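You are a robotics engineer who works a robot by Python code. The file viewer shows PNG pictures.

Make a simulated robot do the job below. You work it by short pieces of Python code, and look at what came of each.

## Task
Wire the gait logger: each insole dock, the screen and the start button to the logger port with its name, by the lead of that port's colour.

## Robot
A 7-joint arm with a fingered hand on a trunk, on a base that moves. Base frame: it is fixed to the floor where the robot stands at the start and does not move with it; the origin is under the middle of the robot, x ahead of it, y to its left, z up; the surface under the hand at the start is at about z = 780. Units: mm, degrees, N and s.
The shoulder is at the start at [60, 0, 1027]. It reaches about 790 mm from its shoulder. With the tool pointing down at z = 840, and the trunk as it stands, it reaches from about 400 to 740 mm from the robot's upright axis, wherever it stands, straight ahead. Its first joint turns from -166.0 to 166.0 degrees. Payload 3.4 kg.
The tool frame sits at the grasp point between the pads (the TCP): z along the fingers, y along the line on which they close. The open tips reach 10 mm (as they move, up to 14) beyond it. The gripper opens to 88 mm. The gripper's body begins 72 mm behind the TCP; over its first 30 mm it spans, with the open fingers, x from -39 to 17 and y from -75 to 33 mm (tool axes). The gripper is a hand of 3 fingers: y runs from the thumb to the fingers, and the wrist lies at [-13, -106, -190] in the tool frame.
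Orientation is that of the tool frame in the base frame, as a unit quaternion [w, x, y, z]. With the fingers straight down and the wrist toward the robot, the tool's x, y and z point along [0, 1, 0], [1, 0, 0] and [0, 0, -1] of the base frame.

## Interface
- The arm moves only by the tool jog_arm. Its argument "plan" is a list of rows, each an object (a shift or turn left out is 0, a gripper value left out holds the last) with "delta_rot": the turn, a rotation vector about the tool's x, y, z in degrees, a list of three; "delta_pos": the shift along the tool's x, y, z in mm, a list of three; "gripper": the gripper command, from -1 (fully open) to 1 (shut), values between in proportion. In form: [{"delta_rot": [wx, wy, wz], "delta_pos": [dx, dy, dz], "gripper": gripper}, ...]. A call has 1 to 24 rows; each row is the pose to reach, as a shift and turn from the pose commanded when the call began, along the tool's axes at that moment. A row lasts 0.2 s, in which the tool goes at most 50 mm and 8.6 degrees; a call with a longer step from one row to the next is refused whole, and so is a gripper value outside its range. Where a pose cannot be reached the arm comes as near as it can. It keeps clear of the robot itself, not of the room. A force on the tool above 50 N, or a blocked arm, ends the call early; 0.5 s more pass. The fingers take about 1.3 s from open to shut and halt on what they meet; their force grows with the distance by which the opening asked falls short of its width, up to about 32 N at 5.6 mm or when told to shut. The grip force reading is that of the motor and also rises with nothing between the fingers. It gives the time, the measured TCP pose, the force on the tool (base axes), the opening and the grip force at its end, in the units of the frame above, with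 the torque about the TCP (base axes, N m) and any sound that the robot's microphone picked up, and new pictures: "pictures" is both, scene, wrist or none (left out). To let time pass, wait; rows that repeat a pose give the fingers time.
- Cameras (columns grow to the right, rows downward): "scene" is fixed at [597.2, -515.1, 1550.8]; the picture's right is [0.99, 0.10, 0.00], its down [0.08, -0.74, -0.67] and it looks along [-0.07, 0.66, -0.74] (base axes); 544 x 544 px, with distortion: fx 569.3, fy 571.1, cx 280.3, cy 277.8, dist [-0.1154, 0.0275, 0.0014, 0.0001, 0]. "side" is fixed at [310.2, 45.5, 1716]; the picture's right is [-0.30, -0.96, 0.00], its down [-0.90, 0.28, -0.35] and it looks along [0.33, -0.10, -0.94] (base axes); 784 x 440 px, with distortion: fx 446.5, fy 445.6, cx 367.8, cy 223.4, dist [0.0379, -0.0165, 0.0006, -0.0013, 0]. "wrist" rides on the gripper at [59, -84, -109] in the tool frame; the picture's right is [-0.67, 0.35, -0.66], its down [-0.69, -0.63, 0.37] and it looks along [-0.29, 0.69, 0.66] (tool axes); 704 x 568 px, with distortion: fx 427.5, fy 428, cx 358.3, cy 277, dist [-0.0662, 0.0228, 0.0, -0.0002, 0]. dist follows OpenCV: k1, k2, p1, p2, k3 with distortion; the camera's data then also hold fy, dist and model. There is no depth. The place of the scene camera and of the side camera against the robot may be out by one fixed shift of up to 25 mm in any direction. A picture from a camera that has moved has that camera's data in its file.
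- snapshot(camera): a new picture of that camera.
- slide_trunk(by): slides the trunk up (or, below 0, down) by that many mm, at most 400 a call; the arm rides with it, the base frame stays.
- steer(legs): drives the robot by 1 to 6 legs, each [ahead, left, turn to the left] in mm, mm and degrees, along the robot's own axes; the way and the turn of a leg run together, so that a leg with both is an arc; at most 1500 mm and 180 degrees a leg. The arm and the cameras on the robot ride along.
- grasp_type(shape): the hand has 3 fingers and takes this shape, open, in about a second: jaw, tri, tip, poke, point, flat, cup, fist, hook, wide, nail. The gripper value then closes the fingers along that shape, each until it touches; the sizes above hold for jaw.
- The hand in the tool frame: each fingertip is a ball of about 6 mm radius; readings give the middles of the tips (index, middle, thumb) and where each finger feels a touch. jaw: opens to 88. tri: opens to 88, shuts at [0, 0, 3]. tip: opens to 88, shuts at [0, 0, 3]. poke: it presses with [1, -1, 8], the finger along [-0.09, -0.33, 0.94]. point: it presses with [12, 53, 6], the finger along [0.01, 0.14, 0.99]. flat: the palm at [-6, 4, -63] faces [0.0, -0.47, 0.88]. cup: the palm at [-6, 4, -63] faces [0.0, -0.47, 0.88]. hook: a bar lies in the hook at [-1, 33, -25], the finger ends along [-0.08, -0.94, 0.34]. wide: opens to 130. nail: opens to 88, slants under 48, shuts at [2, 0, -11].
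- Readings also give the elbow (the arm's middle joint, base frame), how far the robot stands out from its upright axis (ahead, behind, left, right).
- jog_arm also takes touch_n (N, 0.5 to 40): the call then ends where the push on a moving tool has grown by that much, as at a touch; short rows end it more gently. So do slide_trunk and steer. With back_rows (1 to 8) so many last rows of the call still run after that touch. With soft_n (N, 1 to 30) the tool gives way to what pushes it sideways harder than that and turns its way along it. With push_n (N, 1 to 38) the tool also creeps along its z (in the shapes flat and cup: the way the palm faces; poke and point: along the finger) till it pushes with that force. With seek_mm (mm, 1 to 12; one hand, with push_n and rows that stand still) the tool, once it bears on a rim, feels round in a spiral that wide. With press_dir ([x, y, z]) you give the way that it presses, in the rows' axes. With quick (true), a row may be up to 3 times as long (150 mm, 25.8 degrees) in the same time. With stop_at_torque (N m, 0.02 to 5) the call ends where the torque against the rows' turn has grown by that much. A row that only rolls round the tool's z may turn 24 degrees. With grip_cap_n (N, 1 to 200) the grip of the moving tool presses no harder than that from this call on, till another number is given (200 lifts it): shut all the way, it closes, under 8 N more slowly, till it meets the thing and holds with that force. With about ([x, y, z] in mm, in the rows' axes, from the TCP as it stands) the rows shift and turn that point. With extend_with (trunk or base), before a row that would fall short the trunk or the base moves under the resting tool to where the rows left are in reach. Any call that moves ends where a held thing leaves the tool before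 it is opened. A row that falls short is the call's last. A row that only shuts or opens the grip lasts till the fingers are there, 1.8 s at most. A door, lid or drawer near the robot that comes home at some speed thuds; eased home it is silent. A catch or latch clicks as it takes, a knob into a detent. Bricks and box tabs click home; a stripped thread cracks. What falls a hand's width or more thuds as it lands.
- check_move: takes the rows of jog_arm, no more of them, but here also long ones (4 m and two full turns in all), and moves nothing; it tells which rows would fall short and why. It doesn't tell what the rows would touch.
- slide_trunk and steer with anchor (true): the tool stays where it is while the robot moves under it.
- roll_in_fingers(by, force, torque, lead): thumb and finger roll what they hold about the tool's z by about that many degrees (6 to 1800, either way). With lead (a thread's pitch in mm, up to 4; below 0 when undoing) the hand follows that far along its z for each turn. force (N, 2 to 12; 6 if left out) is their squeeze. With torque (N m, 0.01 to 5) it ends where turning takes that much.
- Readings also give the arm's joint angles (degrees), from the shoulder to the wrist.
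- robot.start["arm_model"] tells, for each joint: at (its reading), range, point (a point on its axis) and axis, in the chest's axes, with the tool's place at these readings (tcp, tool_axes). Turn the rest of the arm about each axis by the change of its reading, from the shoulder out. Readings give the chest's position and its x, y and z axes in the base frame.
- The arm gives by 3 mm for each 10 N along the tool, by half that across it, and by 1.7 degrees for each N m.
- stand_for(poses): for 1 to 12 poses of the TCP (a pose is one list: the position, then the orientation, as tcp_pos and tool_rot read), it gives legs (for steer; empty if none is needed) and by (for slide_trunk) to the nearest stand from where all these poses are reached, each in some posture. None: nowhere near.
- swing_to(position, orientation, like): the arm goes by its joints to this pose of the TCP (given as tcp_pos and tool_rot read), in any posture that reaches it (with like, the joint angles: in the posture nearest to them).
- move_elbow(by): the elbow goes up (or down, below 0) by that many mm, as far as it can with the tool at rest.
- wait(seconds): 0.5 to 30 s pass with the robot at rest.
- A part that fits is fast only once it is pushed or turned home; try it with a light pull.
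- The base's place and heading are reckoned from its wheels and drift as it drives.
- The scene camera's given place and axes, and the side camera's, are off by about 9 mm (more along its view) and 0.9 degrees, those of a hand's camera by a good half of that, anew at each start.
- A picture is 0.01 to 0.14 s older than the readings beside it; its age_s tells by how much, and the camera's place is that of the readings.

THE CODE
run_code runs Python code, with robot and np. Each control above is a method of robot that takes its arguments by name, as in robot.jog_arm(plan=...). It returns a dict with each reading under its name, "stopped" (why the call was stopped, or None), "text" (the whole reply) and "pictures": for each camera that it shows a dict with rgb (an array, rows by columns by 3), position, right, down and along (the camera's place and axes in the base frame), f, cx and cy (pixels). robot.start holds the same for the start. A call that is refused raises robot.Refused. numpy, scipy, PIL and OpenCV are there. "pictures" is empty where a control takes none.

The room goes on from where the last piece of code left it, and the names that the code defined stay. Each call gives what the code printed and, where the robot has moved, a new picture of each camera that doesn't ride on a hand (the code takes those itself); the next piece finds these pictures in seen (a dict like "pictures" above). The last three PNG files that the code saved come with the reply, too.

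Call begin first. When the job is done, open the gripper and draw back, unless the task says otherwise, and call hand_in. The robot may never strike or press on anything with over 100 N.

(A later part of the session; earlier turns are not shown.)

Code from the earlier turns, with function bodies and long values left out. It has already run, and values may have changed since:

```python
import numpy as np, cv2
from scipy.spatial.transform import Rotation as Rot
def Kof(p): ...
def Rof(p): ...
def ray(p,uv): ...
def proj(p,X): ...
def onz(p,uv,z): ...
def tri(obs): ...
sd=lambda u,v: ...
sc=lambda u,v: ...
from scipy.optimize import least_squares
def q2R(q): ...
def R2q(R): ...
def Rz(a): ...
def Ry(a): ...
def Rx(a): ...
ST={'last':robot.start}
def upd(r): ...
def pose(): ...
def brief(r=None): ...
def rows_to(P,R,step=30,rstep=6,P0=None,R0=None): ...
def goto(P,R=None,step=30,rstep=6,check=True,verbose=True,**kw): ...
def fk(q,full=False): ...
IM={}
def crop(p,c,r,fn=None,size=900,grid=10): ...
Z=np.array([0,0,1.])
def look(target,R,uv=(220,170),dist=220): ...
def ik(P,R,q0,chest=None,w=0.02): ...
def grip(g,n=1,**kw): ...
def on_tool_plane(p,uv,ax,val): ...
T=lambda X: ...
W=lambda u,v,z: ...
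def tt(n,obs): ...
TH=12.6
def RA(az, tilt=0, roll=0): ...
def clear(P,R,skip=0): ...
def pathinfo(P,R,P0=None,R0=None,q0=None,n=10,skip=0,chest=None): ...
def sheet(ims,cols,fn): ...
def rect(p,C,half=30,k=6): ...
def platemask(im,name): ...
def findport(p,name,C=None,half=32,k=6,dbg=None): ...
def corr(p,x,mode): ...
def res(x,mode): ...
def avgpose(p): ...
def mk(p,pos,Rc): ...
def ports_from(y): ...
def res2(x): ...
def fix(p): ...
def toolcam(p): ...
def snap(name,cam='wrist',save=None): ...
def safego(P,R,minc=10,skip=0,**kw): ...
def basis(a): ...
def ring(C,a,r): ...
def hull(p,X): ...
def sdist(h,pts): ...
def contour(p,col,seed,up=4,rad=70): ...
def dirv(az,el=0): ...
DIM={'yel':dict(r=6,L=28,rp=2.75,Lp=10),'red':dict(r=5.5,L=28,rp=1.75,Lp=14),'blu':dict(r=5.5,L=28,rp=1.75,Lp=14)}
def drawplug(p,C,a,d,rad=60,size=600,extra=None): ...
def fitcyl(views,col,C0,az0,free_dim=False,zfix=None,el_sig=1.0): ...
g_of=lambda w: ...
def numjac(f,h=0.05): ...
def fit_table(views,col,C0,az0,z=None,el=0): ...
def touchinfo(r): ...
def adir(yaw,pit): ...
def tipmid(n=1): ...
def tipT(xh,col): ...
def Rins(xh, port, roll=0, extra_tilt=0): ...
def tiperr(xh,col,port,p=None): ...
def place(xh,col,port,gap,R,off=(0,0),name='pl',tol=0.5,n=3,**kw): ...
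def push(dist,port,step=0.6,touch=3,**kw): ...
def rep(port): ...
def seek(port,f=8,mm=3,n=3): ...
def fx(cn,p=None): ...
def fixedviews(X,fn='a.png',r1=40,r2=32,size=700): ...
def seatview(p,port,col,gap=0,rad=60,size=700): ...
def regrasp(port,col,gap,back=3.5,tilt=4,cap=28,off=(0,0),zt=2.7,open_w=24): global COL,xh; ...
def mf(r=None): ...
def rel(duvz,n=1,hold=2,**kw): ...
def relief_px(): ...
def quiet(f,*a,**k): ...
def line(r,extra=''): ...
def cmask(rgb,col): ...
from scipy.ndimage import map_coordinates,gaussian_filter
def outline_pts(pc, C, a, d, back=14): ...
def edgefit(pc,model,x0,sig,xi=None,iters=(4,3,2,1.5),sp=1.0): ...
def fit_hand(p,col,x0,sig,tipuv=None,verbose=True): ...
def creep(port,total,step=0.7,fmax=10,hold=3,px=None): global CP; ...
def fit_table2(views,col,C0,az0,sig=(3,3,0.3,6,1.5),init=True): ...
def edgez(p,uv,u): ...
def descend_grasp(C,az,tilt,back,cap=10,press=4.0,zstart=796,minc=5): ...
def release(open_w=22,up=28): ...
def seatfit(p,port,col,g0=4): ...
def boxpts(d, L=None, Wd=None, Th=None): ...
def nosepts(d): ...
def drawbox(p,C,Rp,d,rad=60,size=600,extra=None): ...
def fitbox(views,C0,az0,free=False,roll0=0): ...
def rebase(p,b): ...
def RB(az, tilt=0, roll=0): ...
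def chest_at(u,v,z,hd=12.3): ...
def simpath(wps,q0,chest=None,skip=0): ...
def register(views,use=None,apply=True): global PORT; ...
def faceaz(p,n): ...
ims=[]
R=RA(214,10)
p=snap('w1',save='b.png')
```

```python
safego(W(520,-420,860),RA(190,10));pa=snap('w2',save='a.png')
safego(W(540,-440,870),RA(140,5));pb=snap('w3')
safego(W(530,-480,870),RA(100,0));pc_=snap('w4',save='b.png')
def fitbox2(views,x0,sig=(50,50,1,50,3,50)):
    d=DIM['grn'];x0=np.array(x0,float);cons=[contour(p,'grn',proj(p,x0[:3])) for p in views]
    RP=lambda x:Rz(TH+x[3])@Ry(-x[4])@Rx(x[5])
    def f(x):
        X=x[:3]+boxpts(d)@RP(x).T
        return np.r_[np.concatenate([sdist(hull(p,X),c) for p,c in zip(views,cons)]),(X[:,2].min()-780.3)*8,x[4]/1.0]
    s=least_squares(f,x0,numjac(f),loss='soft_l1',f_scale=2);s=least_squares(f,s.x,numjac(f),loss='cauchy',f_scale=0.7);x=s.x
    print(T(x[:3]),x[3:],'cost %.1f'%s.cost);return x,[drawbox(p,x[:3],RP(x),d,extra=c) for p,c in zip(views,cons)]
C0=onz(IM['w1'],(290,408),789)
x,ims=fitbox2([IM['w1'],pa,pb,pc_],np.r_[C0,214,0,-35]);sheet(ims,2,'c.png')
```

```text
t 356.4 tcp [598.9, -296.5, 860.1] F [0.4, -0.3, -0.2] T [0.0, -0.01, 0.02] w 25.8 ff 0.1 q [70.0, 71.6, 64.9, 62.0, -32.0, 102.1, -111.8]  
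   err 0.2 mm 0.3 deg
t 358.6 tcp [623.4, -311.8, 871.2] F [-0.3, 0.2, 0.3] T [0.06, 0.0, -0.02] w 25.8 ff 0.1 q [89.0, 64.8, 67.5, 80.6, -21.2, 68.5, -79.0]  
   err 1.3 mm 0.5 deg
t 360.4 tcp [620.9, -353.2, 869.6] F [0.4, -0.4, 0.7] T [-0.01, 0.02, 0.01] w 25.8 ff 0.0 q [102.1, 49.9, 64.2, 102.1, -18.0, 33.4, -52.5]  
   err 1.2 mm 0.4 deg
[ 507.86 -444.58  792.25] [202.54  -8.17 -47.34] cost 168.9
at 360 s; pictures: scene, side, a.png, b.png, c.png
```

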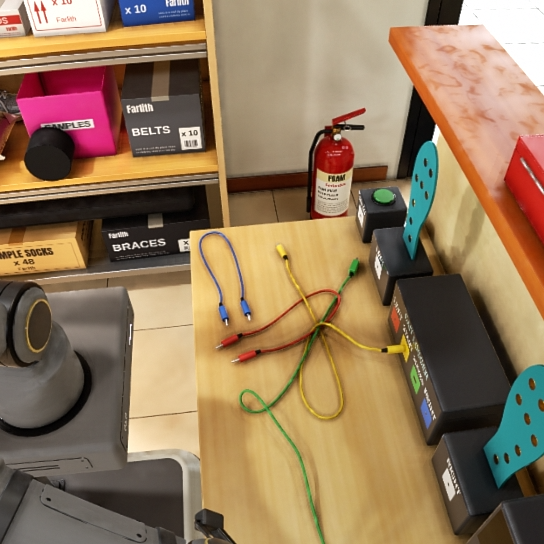

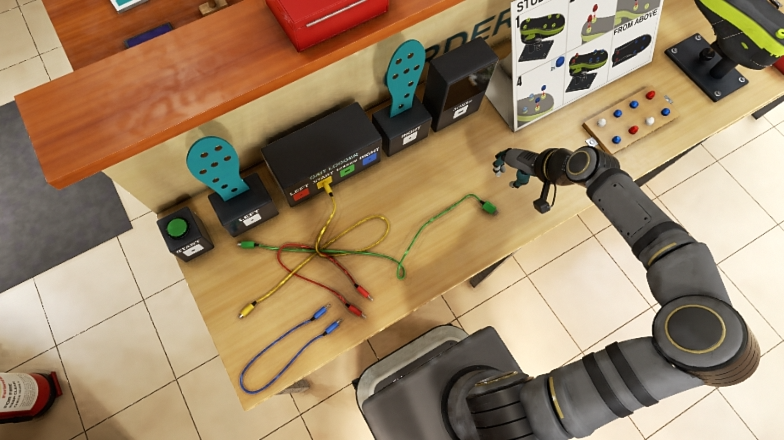

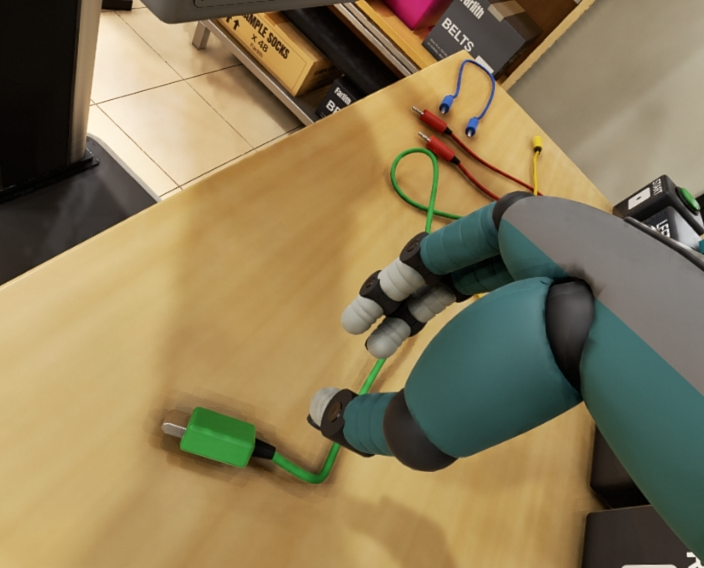

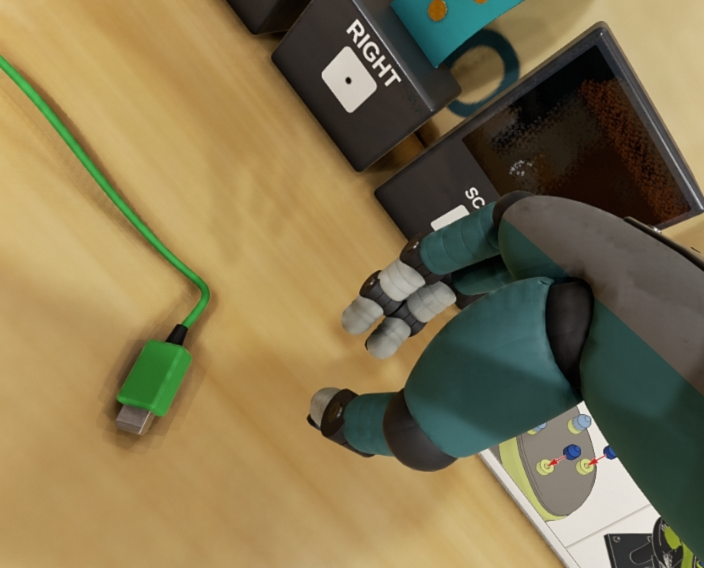

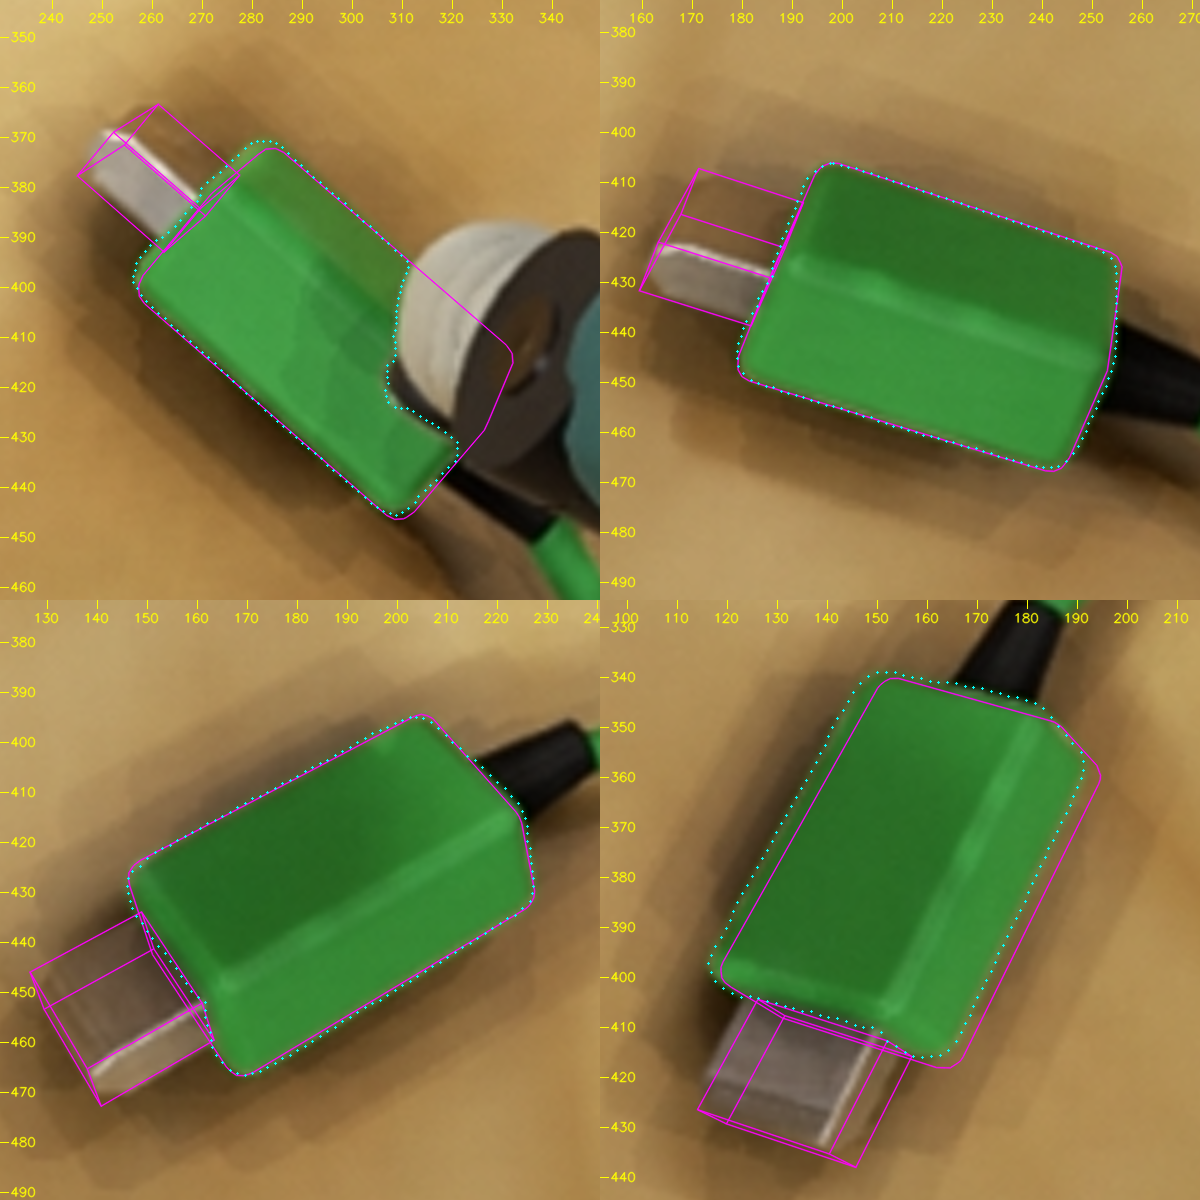

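```python
C=x[:3].copy();az=x[3];a=dirv(az);Lf=dirv(az+90)
r=upd(robot.move_elbow(by=60));brief()
r=upd(robot.grasp_type(shape='poke'));print(r['fingertips'])
R=RA(112,0);ball=np.array(r['fingertips'][0])
at=lambda l,z:np.r_[(C+Lf*l-a*3)[:2],z]-R@ball
goto(at(-4,825),R);goto(at(-3,809),R,verbose=False)
goto(at(4,803),R,step=2,verbose=False,touch_n=4)
r=goto(at(8,794),R,step=1,touch_n=3);touchinfo(r)
p=snap('w5');crop(p,(330,345),90,'a.png')
upd(robot.wait(seconds=1))
rel((0,0,30),n=6,hold=0)
r=upd(robot.grasp_type(shape='jaw'));grip(g_of(30))
safego(W(530,-470,860),RA(100,0));p=snap('w6',save='b.png')
```

```text
t 362.2 tcp [622.8, -352.1, 869.9] F [-0.2, -0.3, -0.1] T [-0.01, 0.02, 0.01] w 25.8 ff 0.1 q [57.6, 29.1, 5.3, 102.2, 49.4, 41.7, -99.4]  
[[1.4, 5.8, 4.2], [-7.8, -3.5, -33.8], [11.1, 1.7, -32.1]]
t 365.0 tcp [589.0, -322.3, 829.2] F [-0.5, 0.3, -0.1] T [0.04, 0.01, -0.01] w 0.1 ff 0.1 q [61.4, 30.9, 8.6, 109.0, 50.2, 42.5, -114.8]  
   err 0.3 mm 0.2 deg
t 369.7 tcp [593.8, -331.1, 799.9] F [0.0, -0.3, 1.3] T [0.01, 0.0, 0.03] w 0.1 ff 0.0 q [61.9, 37.0, 9.0, 105.5, 51.0, 40.8, -117.5] STOP: stopped in row 10: the force on the tool changed by as much as was asked; the commanded pose now lies on the row's line, as far along as the tool got
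   err 2.8 mm 0.3 deg
    touch: [[3.9, 2.4, 7.8], -, -]
[ 0  0 30] tcp [ 507.58 -452.22  830.7 ] F [-0.21  0.46 -0.1 ] T [0.03 0.01 0.01] w 0.1 
grip 0.32 w 28.5 ff 0.0 [[4.8, 20.4, 4.7], [-9.3, 20.8, 3.9], [-0.2, -21.0, 3.2]] F [0.5, 0.3, -0.7] 
t 378.0 tcp [619.7, -342.4, 860.2] F [0.8, -0.1, -0.3] T [0.0, 0.01, 0.03] w 28.9 ff 0.1 q [57.6, 29.2, 6.0, 104.0, 49.9, 40.0, -100.1]  
   err 0.7 mm 0.2 deg
at 378 s; pictures: scene, side, a.png, b.png
```

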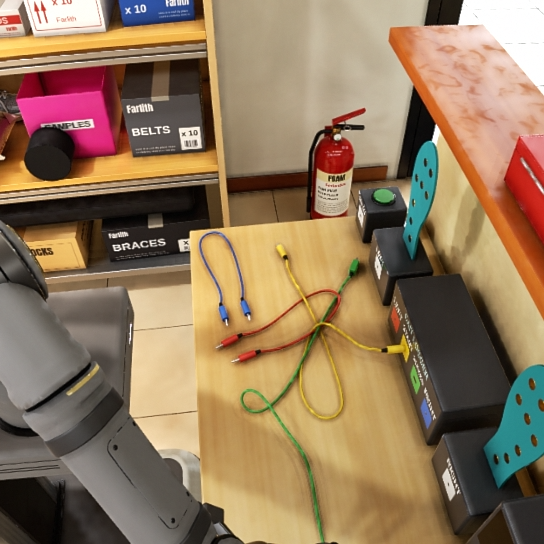

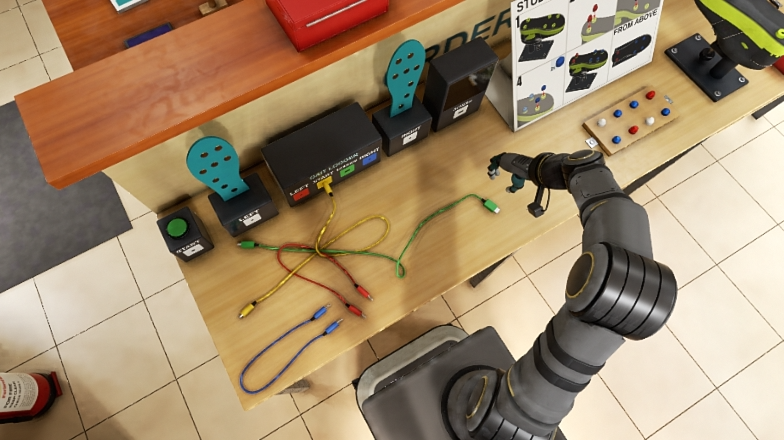

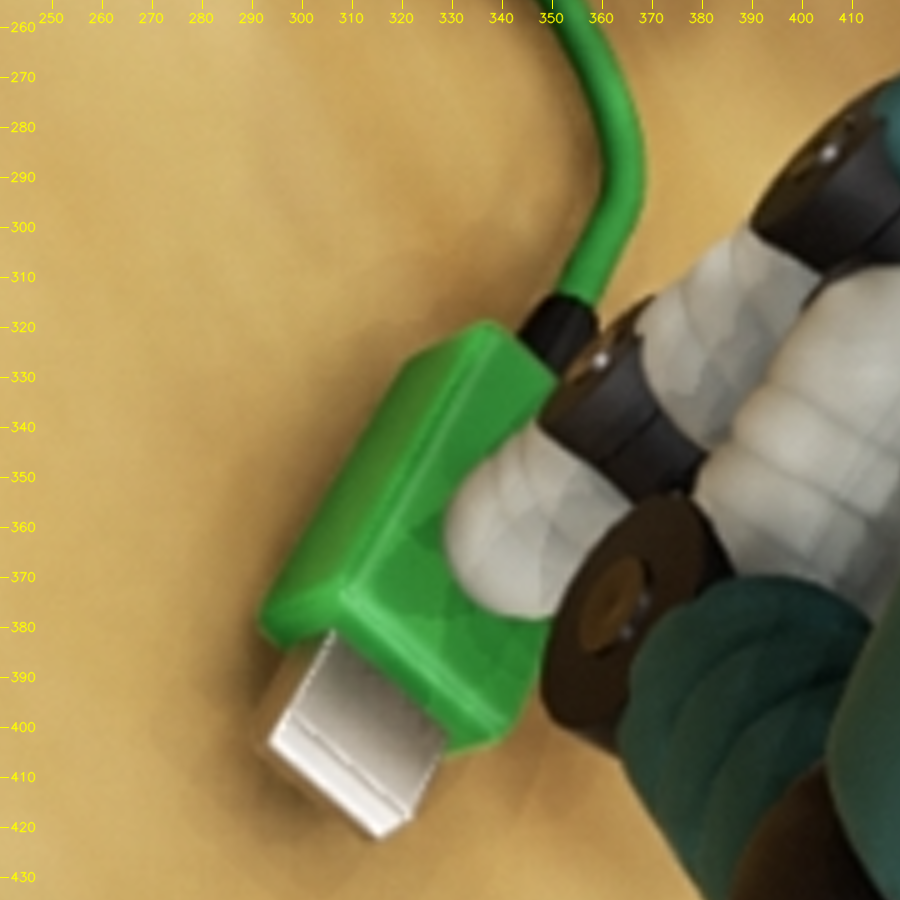

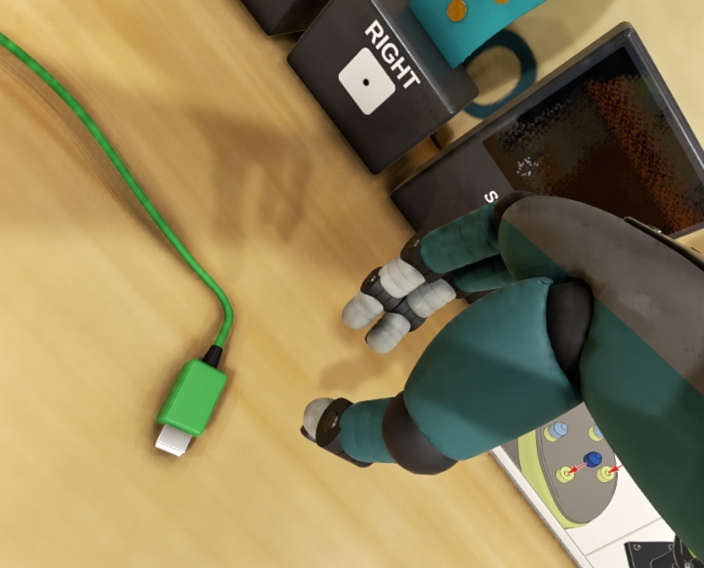

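```python
C0=onz(IM['w6'],(194,396),787)
safego(W(530,-420,870),RB(225,5));p=snap('w7')
x,ims=fitbox2([IM['w6'],p],np.r_[C0,203,0,-90]);sheet(ims,2,'a.png')
C=x[:3].copy();az=x[3]
wps=[pose(),(np.r_[C[:2],830],RB(az,5)),(np.r_[C[:2],792],RB(az,5)),(W(530,-470,840),RB(250,5)),(W(570,-490,850),RB(305,5)),(W(600,-470,830),RB(350,5)),(W(610,-460,792),RB(365,5))]
simpath(wps,ST['last']['joint angles'],skip=3)
```

```text
t 380.5 tcp [609.1, -295.8, 870.2] F [-0.1, -0.8, -0.6] T [-0.02, 0.0, -0.04] w 28.9 ff 0.1 q [-22.2, 22.7, -57.0, 125.9, 34.7, 7.4, -17.0]  
   err 1.6 mm 0.4 deg
[ 511.6  -449.82  788.28] [203.34 -11.54 -90.  ] cost 57.2
start [-22.3   22.7  -57.   126.01  34.74   7.17 -16.96] 0.0
[ 511.6  -449.82  830.  ] [-25.68  42.92 -62.91 122.12  44.9   12.15   2.  ] 0.0 (np.float64(67.2), 'table', 3) elbow z 1207
[ 511.6  -449.82  792.  ] [-17.58  44.59 -52.41 121.39  47.57   5.31   0.41] 0.0 (np.float64(29.2), 'table', 3) elbow z 1198
[ 530. -470.  840.] [ 72.71  26.71  30.78 118.21   0.96   3.25 -31.63] 0.0 (np.float64(34.0), 'table', 3) elbow z 1246
[ 570. -490.  850.] [ 87.56  59.39  57.45  82.75 -13.22  48.05 -80.64] 0.0 (np.float64(78.2), 'table', 3) elbow z 1144
[ 600. -470.  830.] [  63.41   78.49   58.01   40.89  -21.55   88.72 -114.73] 0.0 (np.float64(14.1), 'sign', 12) elbow z 1061
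[ 610. -460.  792.] [  47.85   90.15   56.6    13.79  -26.72  102.34 -131.57] 5.0 (np.float64(-32.9), 'sign', 12) elbow z 1007
at 381 s; pictures: scene, side, a.png
```

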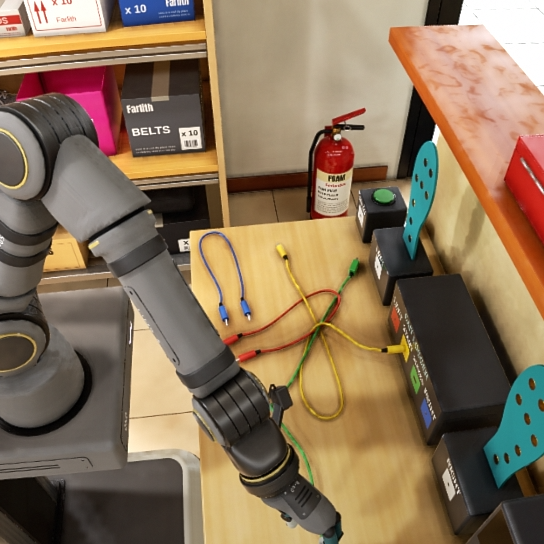

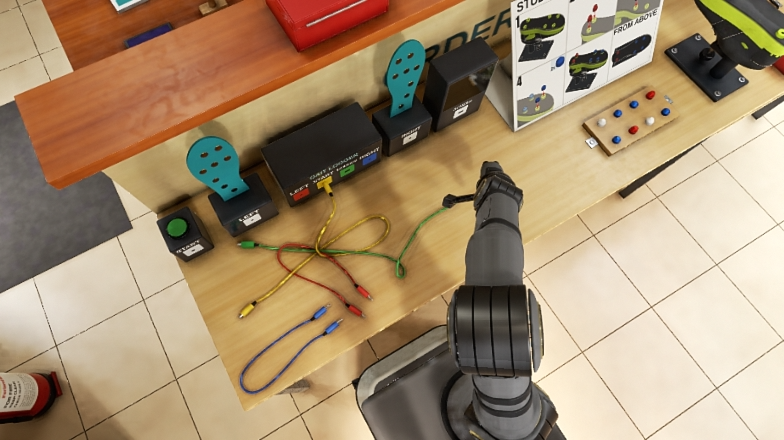

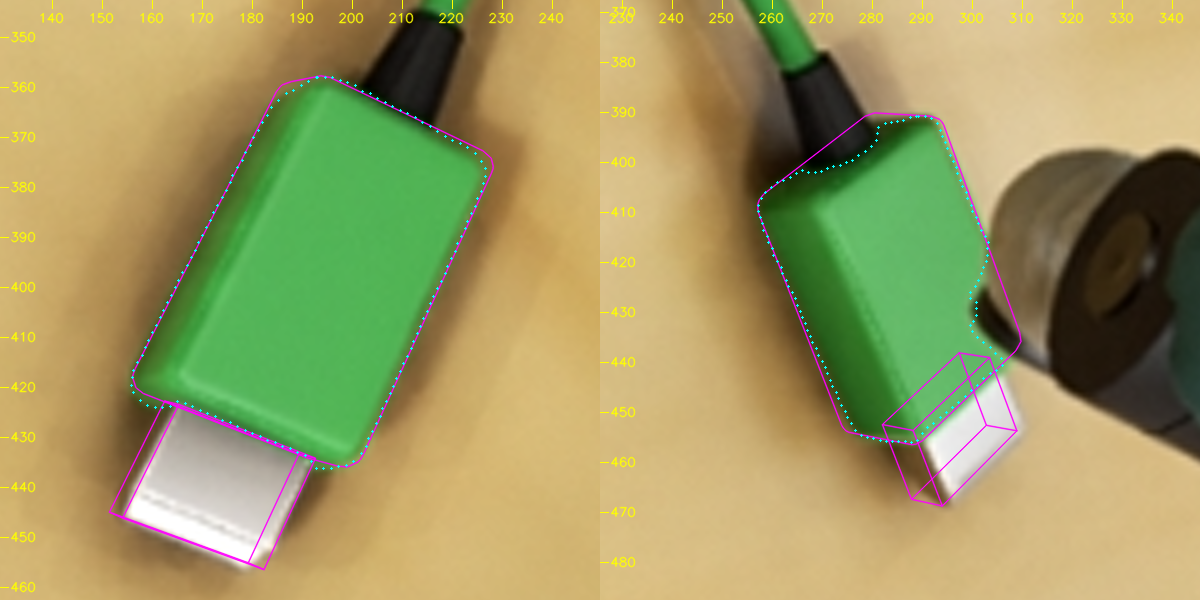

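```python
def grasp_at(G,Rg,cap,zh=16,touch=3):
    goto(G+Z*(zh+18),Rg,verbose=False);goto(G+Z*zh,Rg,verbose=False)
    p=snap('g');e=p['tcp']-G
    r=upd(robot.jog_arm(plan=[dict(delta_pos=(p['Rt'].T@(-e*[1,1,i/10])).tolist()) for i in range(1,11)],touch_n=touch));print('at',T(np.array(r['tcp_pos']))-T(G),r['stopped'] and 'touch');touchinfo(r)
    r=grip(1,grip_cap_n=cap);touchinfo(r)
a=dirv(az)
grasp_at(np.r_[(C-a*3)[:2],791.2],RB(az,0),12)
rel((0,0,25),n=5,hold=1)
p=snap('g4');crop(p,(330,345),90,'a.png')
wps=[pose(),(W(530,-460,850),RB(250,0)),(W(555,-450,855),RB(305,0)),(W(570,-400,835),RB(350,0)),(W(570,-385,800),RB(355,0))]
simpath(wps,ST['last']['joint angles'],skip=3)
```

```text
at [-0.45 -0.49 -1.1 ] None
    touch: [[8.2, 21.6, 10.2], -, -]
grip 1 w 12.2 ff 11.9 [[5.0, 11.0, 4.3], [-8.9, 10.9, 2.7], [0.5, -13.8, 2.1]] F [0.5, 1.1, 1.1] 
    touch: [[4.4, 8.0, 4.2], [-8.8, 6.8, 2.6], [0.5, -10.7, 0.8]]
[ 0  0 25] tcp [ 513.11 -449.46  814.7 ] F [ 0.41  0.01 -0.2 ] T [ 0.02 -0.01  0.01] w 12.7 
    touch: [[3.8, 7.1, 2.8], [-8.5, 6.8, 3.4], [0.2, -11.1, 1.0]]
start [-12.92  35.01 -49.41 124.14  46.76   2.91  -3.61] 0.0
[ 530. -460.  850.] [ 81.44  27.24  39.2  118.16   8.07   7.25 -38.29] 0.0 (np.float64(56.1), 'table', 4) elbow z 1246
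[ 555. -450.  855.] [ 88.51  53.43  56.    90.74  -6.75  47.69 -79.59] 0.0 (np.float64(88.5), 'table', 3) elbow z 1166
[ 570. -400.  835.] [  72.55   66.47   57.35   71.77  -17.22   76.43 -105.67] 0.0 (np.float64(47.4), 'sign', 12) elbow z 1114
[ 570. -385.  800.] [  70.19   70.14   55.83   72.15  -19.77   74.92 -109.22] 0.0 (np.float64(38.0), 'table', 3) elbow z 1097
at 388 s; pictures: scene, side, a.png
```

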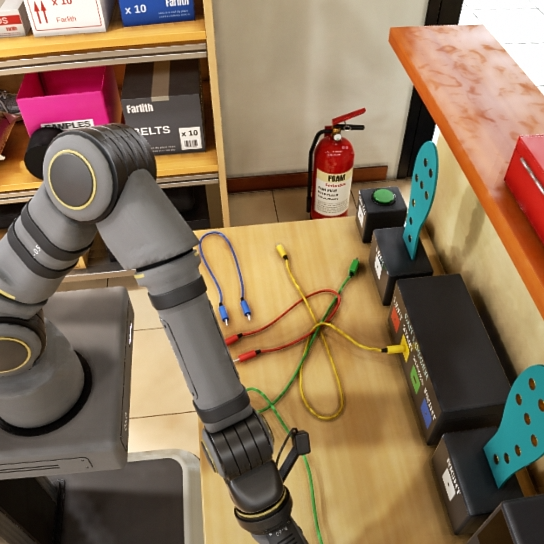

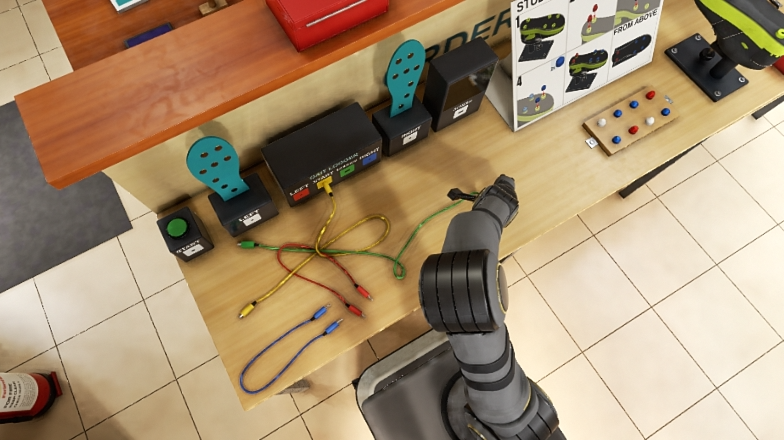

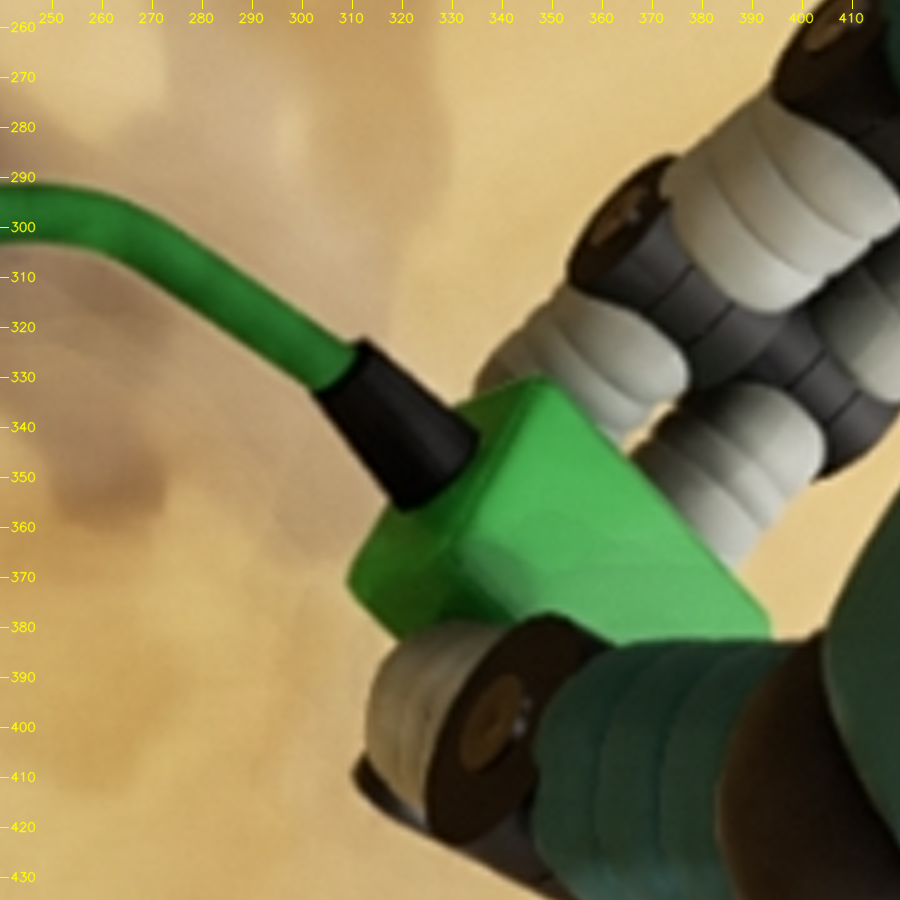

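```python
for P,R in [(W(560,-450,880),RB(215,0)),(W(580,-460,880),RB(265,0)),(W(570,-450,860),RB(305,0)),(W(575,-410,830),RB(350,0)),(W(578,-400,800),RB(358,0))]:
    safego(P,R,step=20,rstep=5,minc=4)
r=goto(W(578,-400,787),RB(358,0),step=1,touch_n=2.5);touchinfo(r)
for w in [20,30]: grip(g_of(w))
rel((0,0,45),n=5,hold=0)
p=snap('w8',save='a.png')
```

```text
t 389.3 tcp [645.2, -315.8, 880.8] F [0.9, 0.1, 0.3] T [-0.01, 0.02, 0.02] w 11.1 ff 11.9 q [-18.5, 31.8, -57.8, 114.8, 39.1, 15.7, -6.8]  
   err 1.5 mm 0.5 deg
t 392.0 tcp [667.1, -321.9, 879.6] F [-0.8, 0.0, 0.1] T [-0.02, -0.01, -0.04] w 11.3 ff 12.0 q [36.8, 27.2, -8.6, 103.1, 56.5, 31.5, -83.5]  
   err 1.0 mm 0.4 deg
t 394.0 tcp [656.4, -315.4, 860.4] F [1.1, -0.2, -0.9] T [0.0, -0.01, 0.03] w 11.0 ff 12.1 q [43.7, 39.6, -5.8, 86.8, 49.1, 59.8, -111.1]  
   err 2.1 mm 0.5 deg
t 396.3 tcp [649.5, -274.6, 829.9] F [0.5, -0.7, -0.1] T [-0.01, 0.02, -0.04] w 11.0 ff 11.7 q [40.5, 54.0, -0.8, 67.3, 31.8, 81.6, -132.0]  
   err 1.1 mm 0.6 deg
t 397.3 tcp [651.0, -264.2, 799.6] F [-0.4, -0.7, -0.5] T [-0.01, -0.01, 0.0] w 11.0 ff 12.1 q [39.0, 59.5, 0.3, 63.3, 28.7, 82.5, -137.3]  
   err 0.5 mm 0.3 deg
t 400.2 tcp [650.8, -267.4, 790.3] F [0.9, 0.3, 2.6] T [0.03, -0.01, 0.0] w 11.0 ff 12.1 q [39.2, 60.8, 0.5, 62.8, 28.7, 81.8, -137.6] STOP: stopped in row 12: the force on the tool changed by as much as was asked; the commanded pose now lies on the row's line, as far along as the tool got
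   err 4.6 mm 0.1 deg
    touch: [[6.4, 8.3, 4.4], [-8.6, 7.2, 3.5], [-0.2, -10.5, 2.4]]
grip 0.55 w 19.2 ff 0.1 [[5.1, 15.5, 3.2], [-9.6, 14.9, 4.3], [0.3, -19.7, 2.5]] F [-0.3, 0.4, 1.7] 
grip 0.32 w 31.8 ff 0.1 [[5.1, 21.5, 3.1], [-9.5, 21.0, 3.4], [0.4, -21.8, 1.8]] F [0.0, -0.5, 1.1] 
[ 0  0 45] tcp [ 576.03 -399.48  836.3 ] F [-0.23  0.36 -1.  ] T [ 0.01 -0.01  0.01] w 31.1
at 404 s; pictures: scene, side, a.png
```

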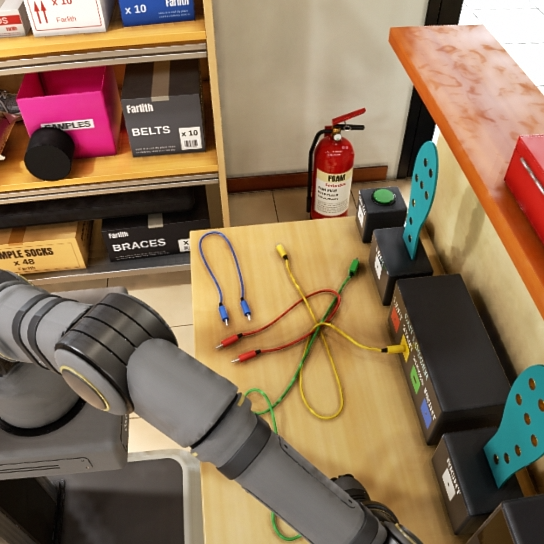

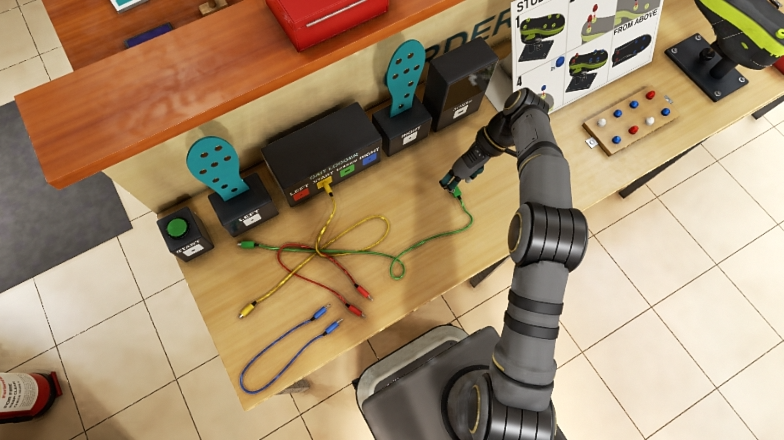

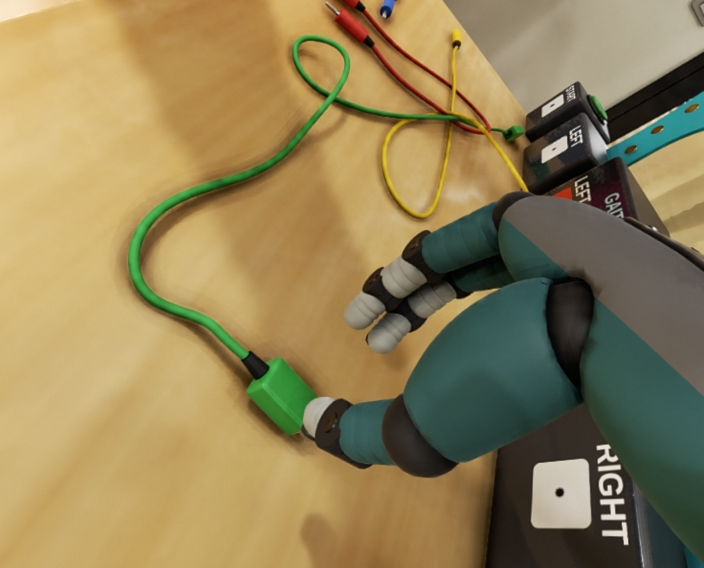

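```python
safego(W(600,-430,890),RB(330,0));
safego(W(600,-450,900),RA(90,0))
safego(W(570,-420,860),RA(45,10));pa=snap('w9')
safego(W(560,-400,835),RA(5,15));pb=snap('w10',save='a.png')
C0=W(581,-400,786)
x,ims=fitbox2([IM['w8'],pa,pb],np.r_[C0,0,0,-90]);sheet(ims,3,'b.png')
```

```text
t 405.3 tcp [680.7, -288.2, 888.5] F [-0.1, -0.4, -0.4] T [-0.03, -0.03, 0.04] w 31.1 ff 0.0 q [42.1, 48.5, -1.0, 65.5, 37.5, 78.5, -114.9]  
   err 2.1 mm 0.2 deg
t 408.0 tcp [683.8, -308.6, 901.3] F [0.3, -1.0, 0.3] T [0.0, 0.01, -0.03] w 31.1 ff 0.1 q [36.4, 27.7, -7.6, 97.9, 51.5, 36.7, -79.9]  
   err 1.3 mm 0.6 deg
t 410.1 tcp [647.4, -287.6, 859.0] F [-0.3, 0.0, -0.5] T [-0.02, -0.03, 0.0] w 31.1 ff 0.0 q [24.7, 20.0, -11.1, 120.2, 65.7, 5.1, -49.7]  
   err 2.3 mm 0.5 deg
t 412.1 tcp [634.5, -267.6, 835.1] F [-0.1, 0.6, 0.5] T [0.0, 0.04, 0.01] w 31.1 ff 0.0 q [8.0, 22.9, -14.2, 123.8, 102.1, -22.3, -38.4]  
   err 1.0 mm 0.2 deg
[ 580.22 -401.48  788.93] [  -6.4    -7.01 -102.02] cost 107.8
at 412 s; pictures: scene, side, a.png, b.png
```

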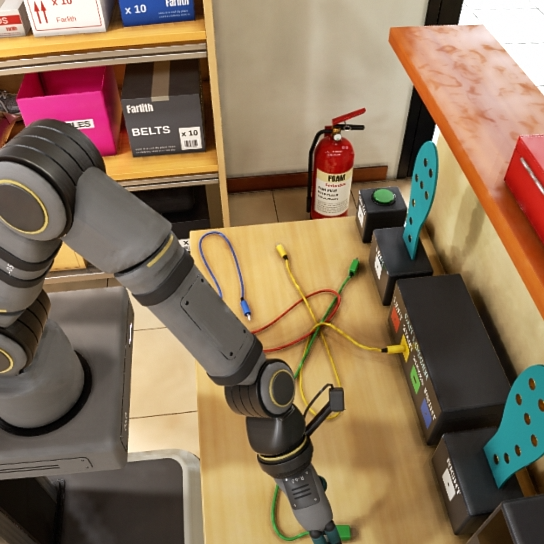

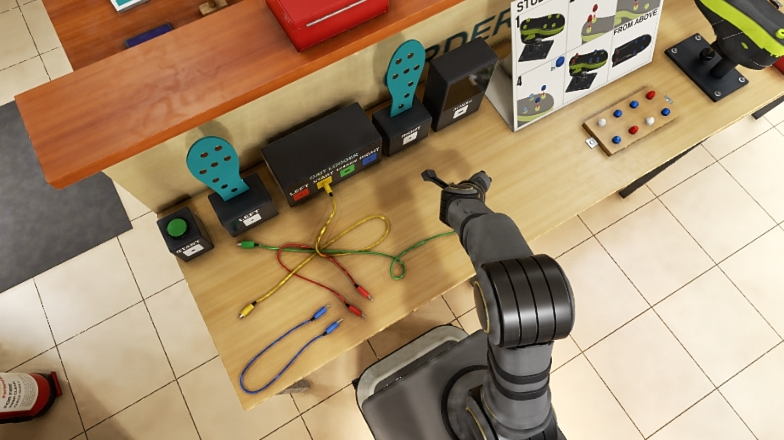

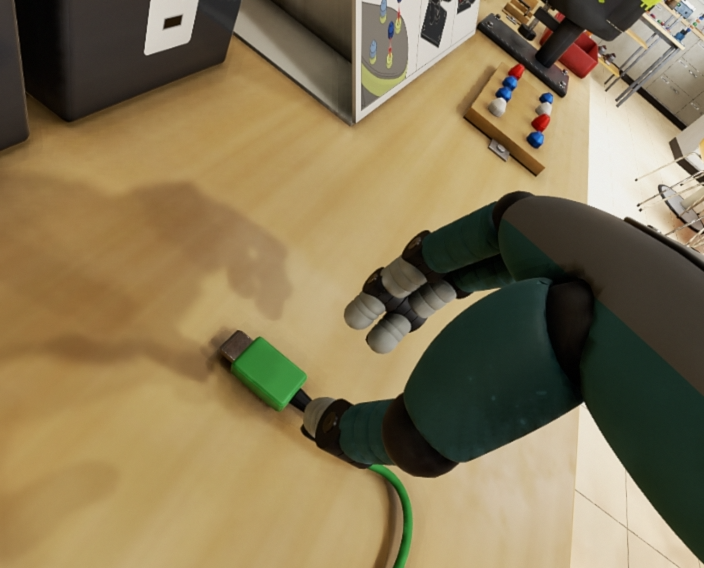

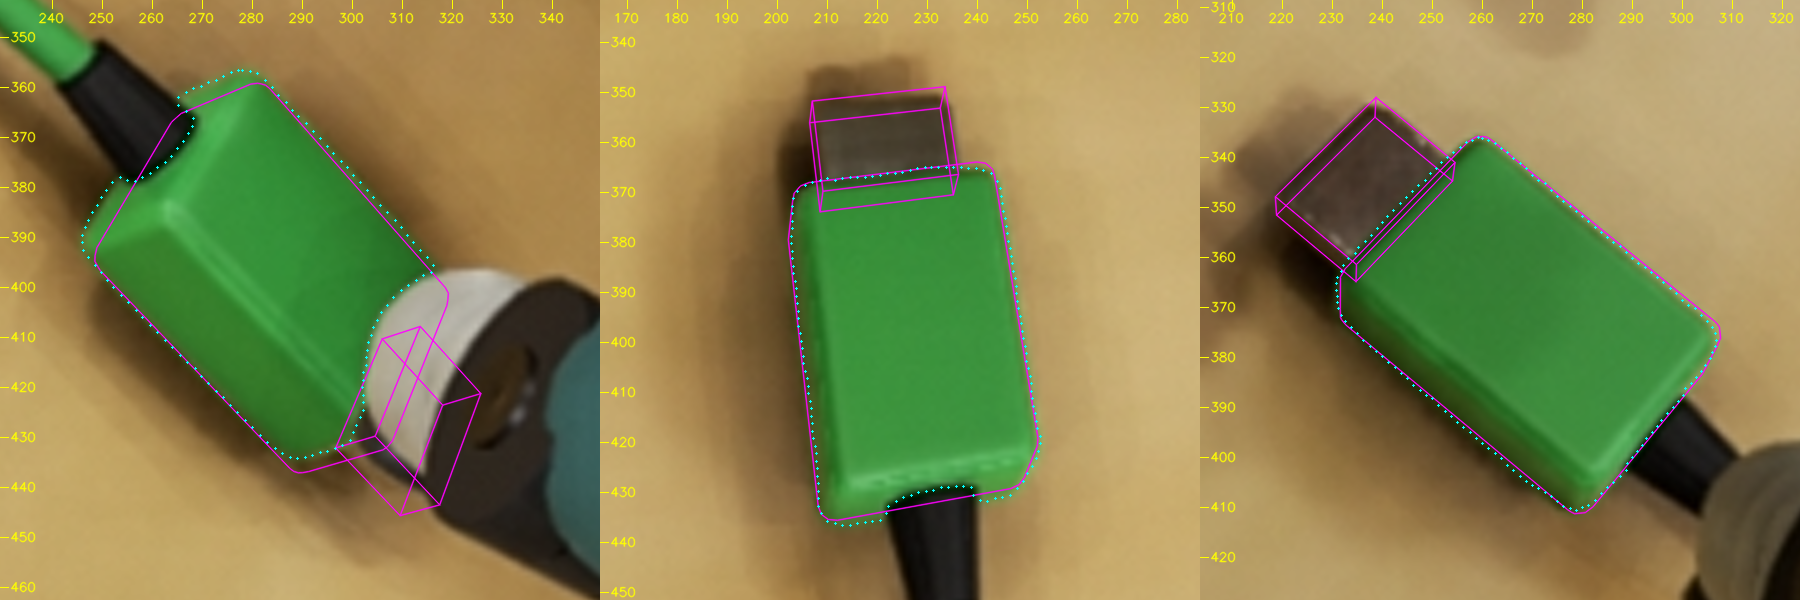

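```python
print(edgez(IM['w6'],(392,195),735.5),edgez(IM['w6'],(628,23),735.5),edgez(IM['w4'],(375,191),735.5),edgez(IM['w4'],(603,23),735.5),edgez(IM['w10'],(66,121),735.5),edgez(IM['w10'],(225,60),735.5))
C=x[:3].copy();az=x[3];a=dirv(az)
Rg=RA(az,16,-9)
print(clear(np.r_[(C-a*3)[:2],793],Rg,skip=3))
grasp_at(np.r_[(C-a*3.5)[:2],792.6],Rg,12)
rel((0,0,30),n=5,hold=1)
p=snap('g5');crop(p,(330,345),70,'a.png');print(ST['last']['fingertips'])
```

```text
[ 735.5  -446.64  785.4 ] [ 735.5  -443.14  968.84] [ 735.5  -445.86  784.99] [ 735.5  -444.63  969.74] [ 735.5  -444.54  784.34] [ 735.5  -570.29  785.28]
(np.float64(26.6), 'table', 7)
at [0.03 1.25 2.2 ] touch
    touch: [-, -, [-3.9, -23.0, 10.0]]
grip 1 w 13.2 ff 11.6 [[4.7, 13.0, 3.5], [-8.5, 13.1, 3.0], [0.2, -12.2, 2.8]] F [-0.8, 0.0, 0.6] 
    touch: [[5.4, 9.9, 3.2], [-8.8, 8.4, 3.2], [0.1, -8.3, 3.2]]
[ 0  0 30] tcp [ 577.16 -399.93  822.3 ] F [ 0.24  1.07 -0.3 ] T [ 0.01 -0.01  0.03] w 13.3 
    touch: [[5.7, 10.6, 2.9], [-9.2, 9.3, 3.1], [-0.7, -7.8, 1.3]]
[[4.7, 13.0, 3.5], [-8.5, 13.1, 3.0], [0.1, -12.1, 2.1]]
at 420 s; pictures: scene, side, a.png
```

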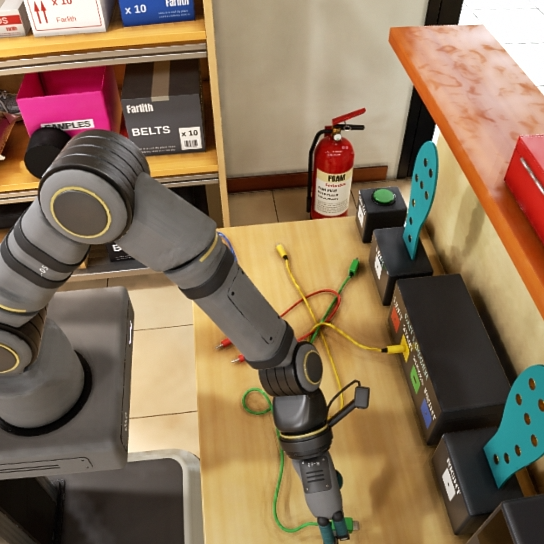

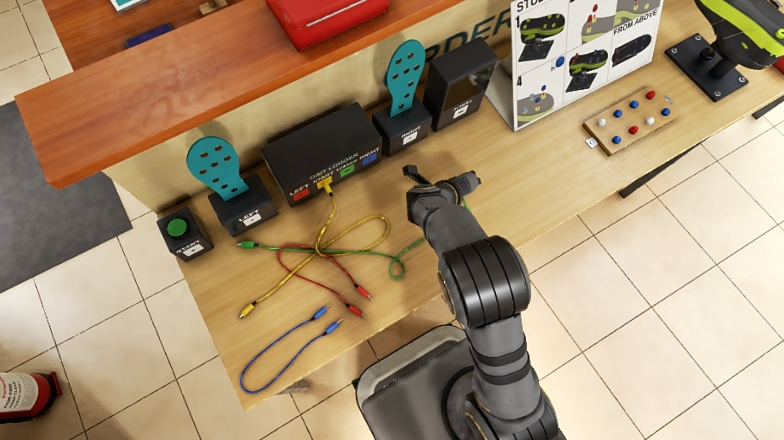

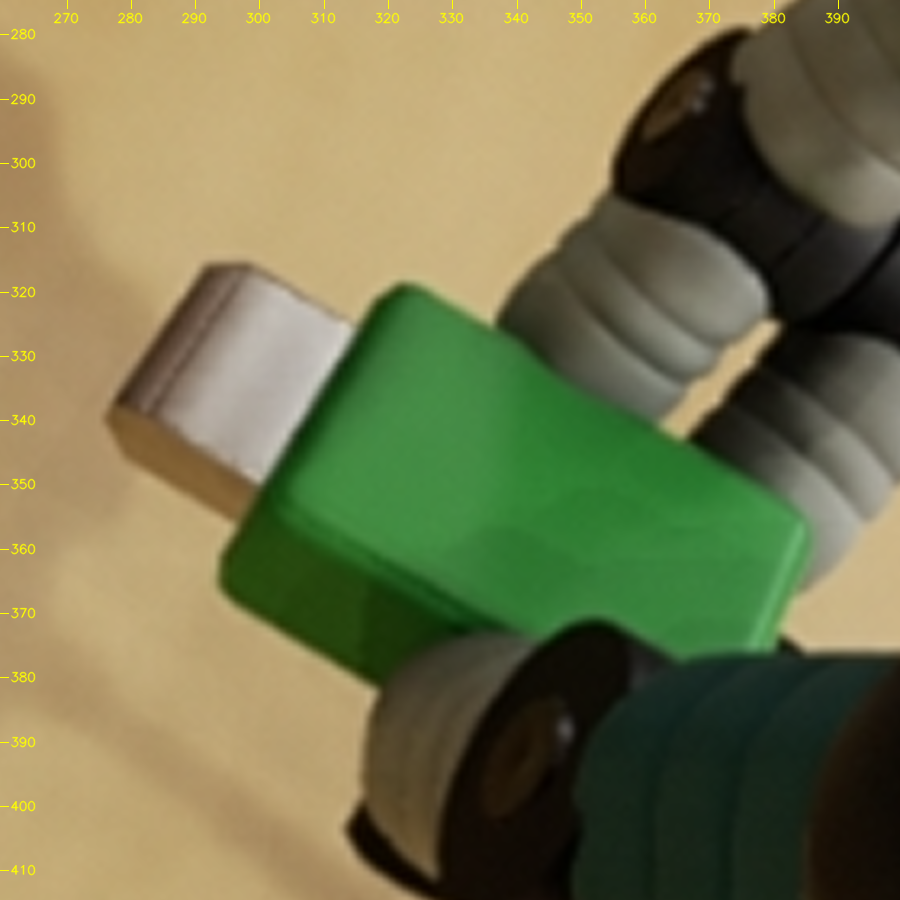

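```python
def nosepts2(d,ch=1.5,t2=1.7):
    h=d['L']/2;o=[]
    for x_,t,w in[(h-1,d['tp'],d['wp']),(h+d['Lp']-ch,d['tp'],d['wp']),(h+d['Lp'],t2,d['wp']-0.6)]:
        o+=[[x_,i*t/2,j*w/2] for i in(-1,1) for j in(-1,1)]
    return np.array(o)
def hullsamples(h,ds=1.5):
    h=h.reshape(-1,2).astype(float);c=h.mean(0);P=[];N=[];acc=0
    for i in range(len(h)):
        a,b=h[i],h[(i+1)%len(h)];L=np.linalg.norm(b-a)
        if L<1e-6:continue
        t=(b-a)/L;n=np.array([t[1],-t[0]]);n*=np.sign(n@((a+b)/2-c))
        s=acc
        while s<L: P.append(a+t*s);N.append(n);s+=ds
        acc=s-L
    return np.array(P),np.array(N)
def silfit(pc,parts,x0,sig,occl=None,xi=None,iters=(5,4,3,2,1.5),sp=1.2):
    img=gaussian_filter(pc['rgb'].astype(float),(0.5,0.5,0));x=np.array(x0 if xi is None else xi,float);x0=np.array(x0,float);sig=np.array(sig,float)
    for rng in iters:
        H=[hull(pc,X) for X in parts(x)];E=[]
        for i,h in enumerate(H):
            uv,nn=hullsamples(h);ok=np.ones(len(uv),bool)
            for j,h2 in enumerate(H):
                if j!=i: ok&=sdist(h2,uv)<-1.5
            if occl is not None: ok&=~occl(uv)
            uv,nn=uv[ok],nn[ok]
            s=np.arange(-rng-0.5,rng+0.51,0.25);pts=uv[:,None]+s[None,:,None]*nn[:,None]
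            col=np.stack([map_coordinates(img[...,c],[pts[...,1],pts[...,0]],order=1) for c in range(3)],-1)
            g=np.linalg.norm(col[:,4:]-col[:,:-4],axis=2);ss=s[2:-2];j=(g*np.exp(-0.5*(ss/rng/1.2)**2)).argmax(1);k=g[np.arange(len(j)),j]>12
            E.append((uv+ss[j][:,None]*nn)[k])
        f=lambda x:np.r_[np.concatenate([sdist(hull(pc,X),e) for X,e in zip(parts(x),E)])/sp,(x-x0)/sig]
        r=least_squares(f,x,numjac(f),loss='soft_l1',f_scale=0.6,max_nfev=15);x=r.x
    n=sum(map(len,E));cov=np.linalg.inv(r.jac.T@r.jac)
    return x,np.vstack(E),r.fun[:n]*sp,np.sqrt(np.diag(cov))
def Rplug(x,flat=True):
    a=adir(x[3],x[4]);y=np.array([0,1.,0]);y=y-a*(y@a);y/=np.linalg.norm(y);y=Rot.from_rotvec(a*np.radians(x[5])).as_matrix()@y
    return np.array([a,np.cross(y,a),y]).T if flat else np.array([a,y,np.cross(a,y)]).T
def fit_handbox(p,x0,sig,flat=True,vmax=371):
    d=DIM['grn'];pc=toolcam(p);B=boxpts(d);N=nosepts2(d)
    parts=lambda x:[x[:3]+B@Rplug(x,flat).T,x[:3]+N@Rplug(x,flat).T]
    occl=lambda uv:((uv[:,1]>vmax)&(uv[:,0]>313))
    x,pts,e,sg=silfit(pc,parts,x0,sig,occl)
    print('centre',x[:3],'yaw,pitch,roll',x[3:],'tip',tipT(x,'grn'),'n',len(pts),'med %.2f'%np.median(np.abs(e)),'sg',sg)
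    return x,drawbox(pc,x[:3],Rplug(x,flat),d,extra=pts,size=800)
DIM['grn'].update(L=27.3,Wd=17.4,Th=11.1)
xh,im=fit_handbox(p,[2,0.4,4,0,22,0],[3,0.35,2,1.5,6,8]);sheet([im],1,'a.png')
```

```text
centre [ 3.25 -0.48  3.32] yaw,pitch,roll [ 1.34 22.08  5.93] tip [24.24  0.01 11.83] n 142 med 0.25 sg [0.24 0.41 0.61 1.13 1.45 2.46]
at 420 s; pictures: a.png
```

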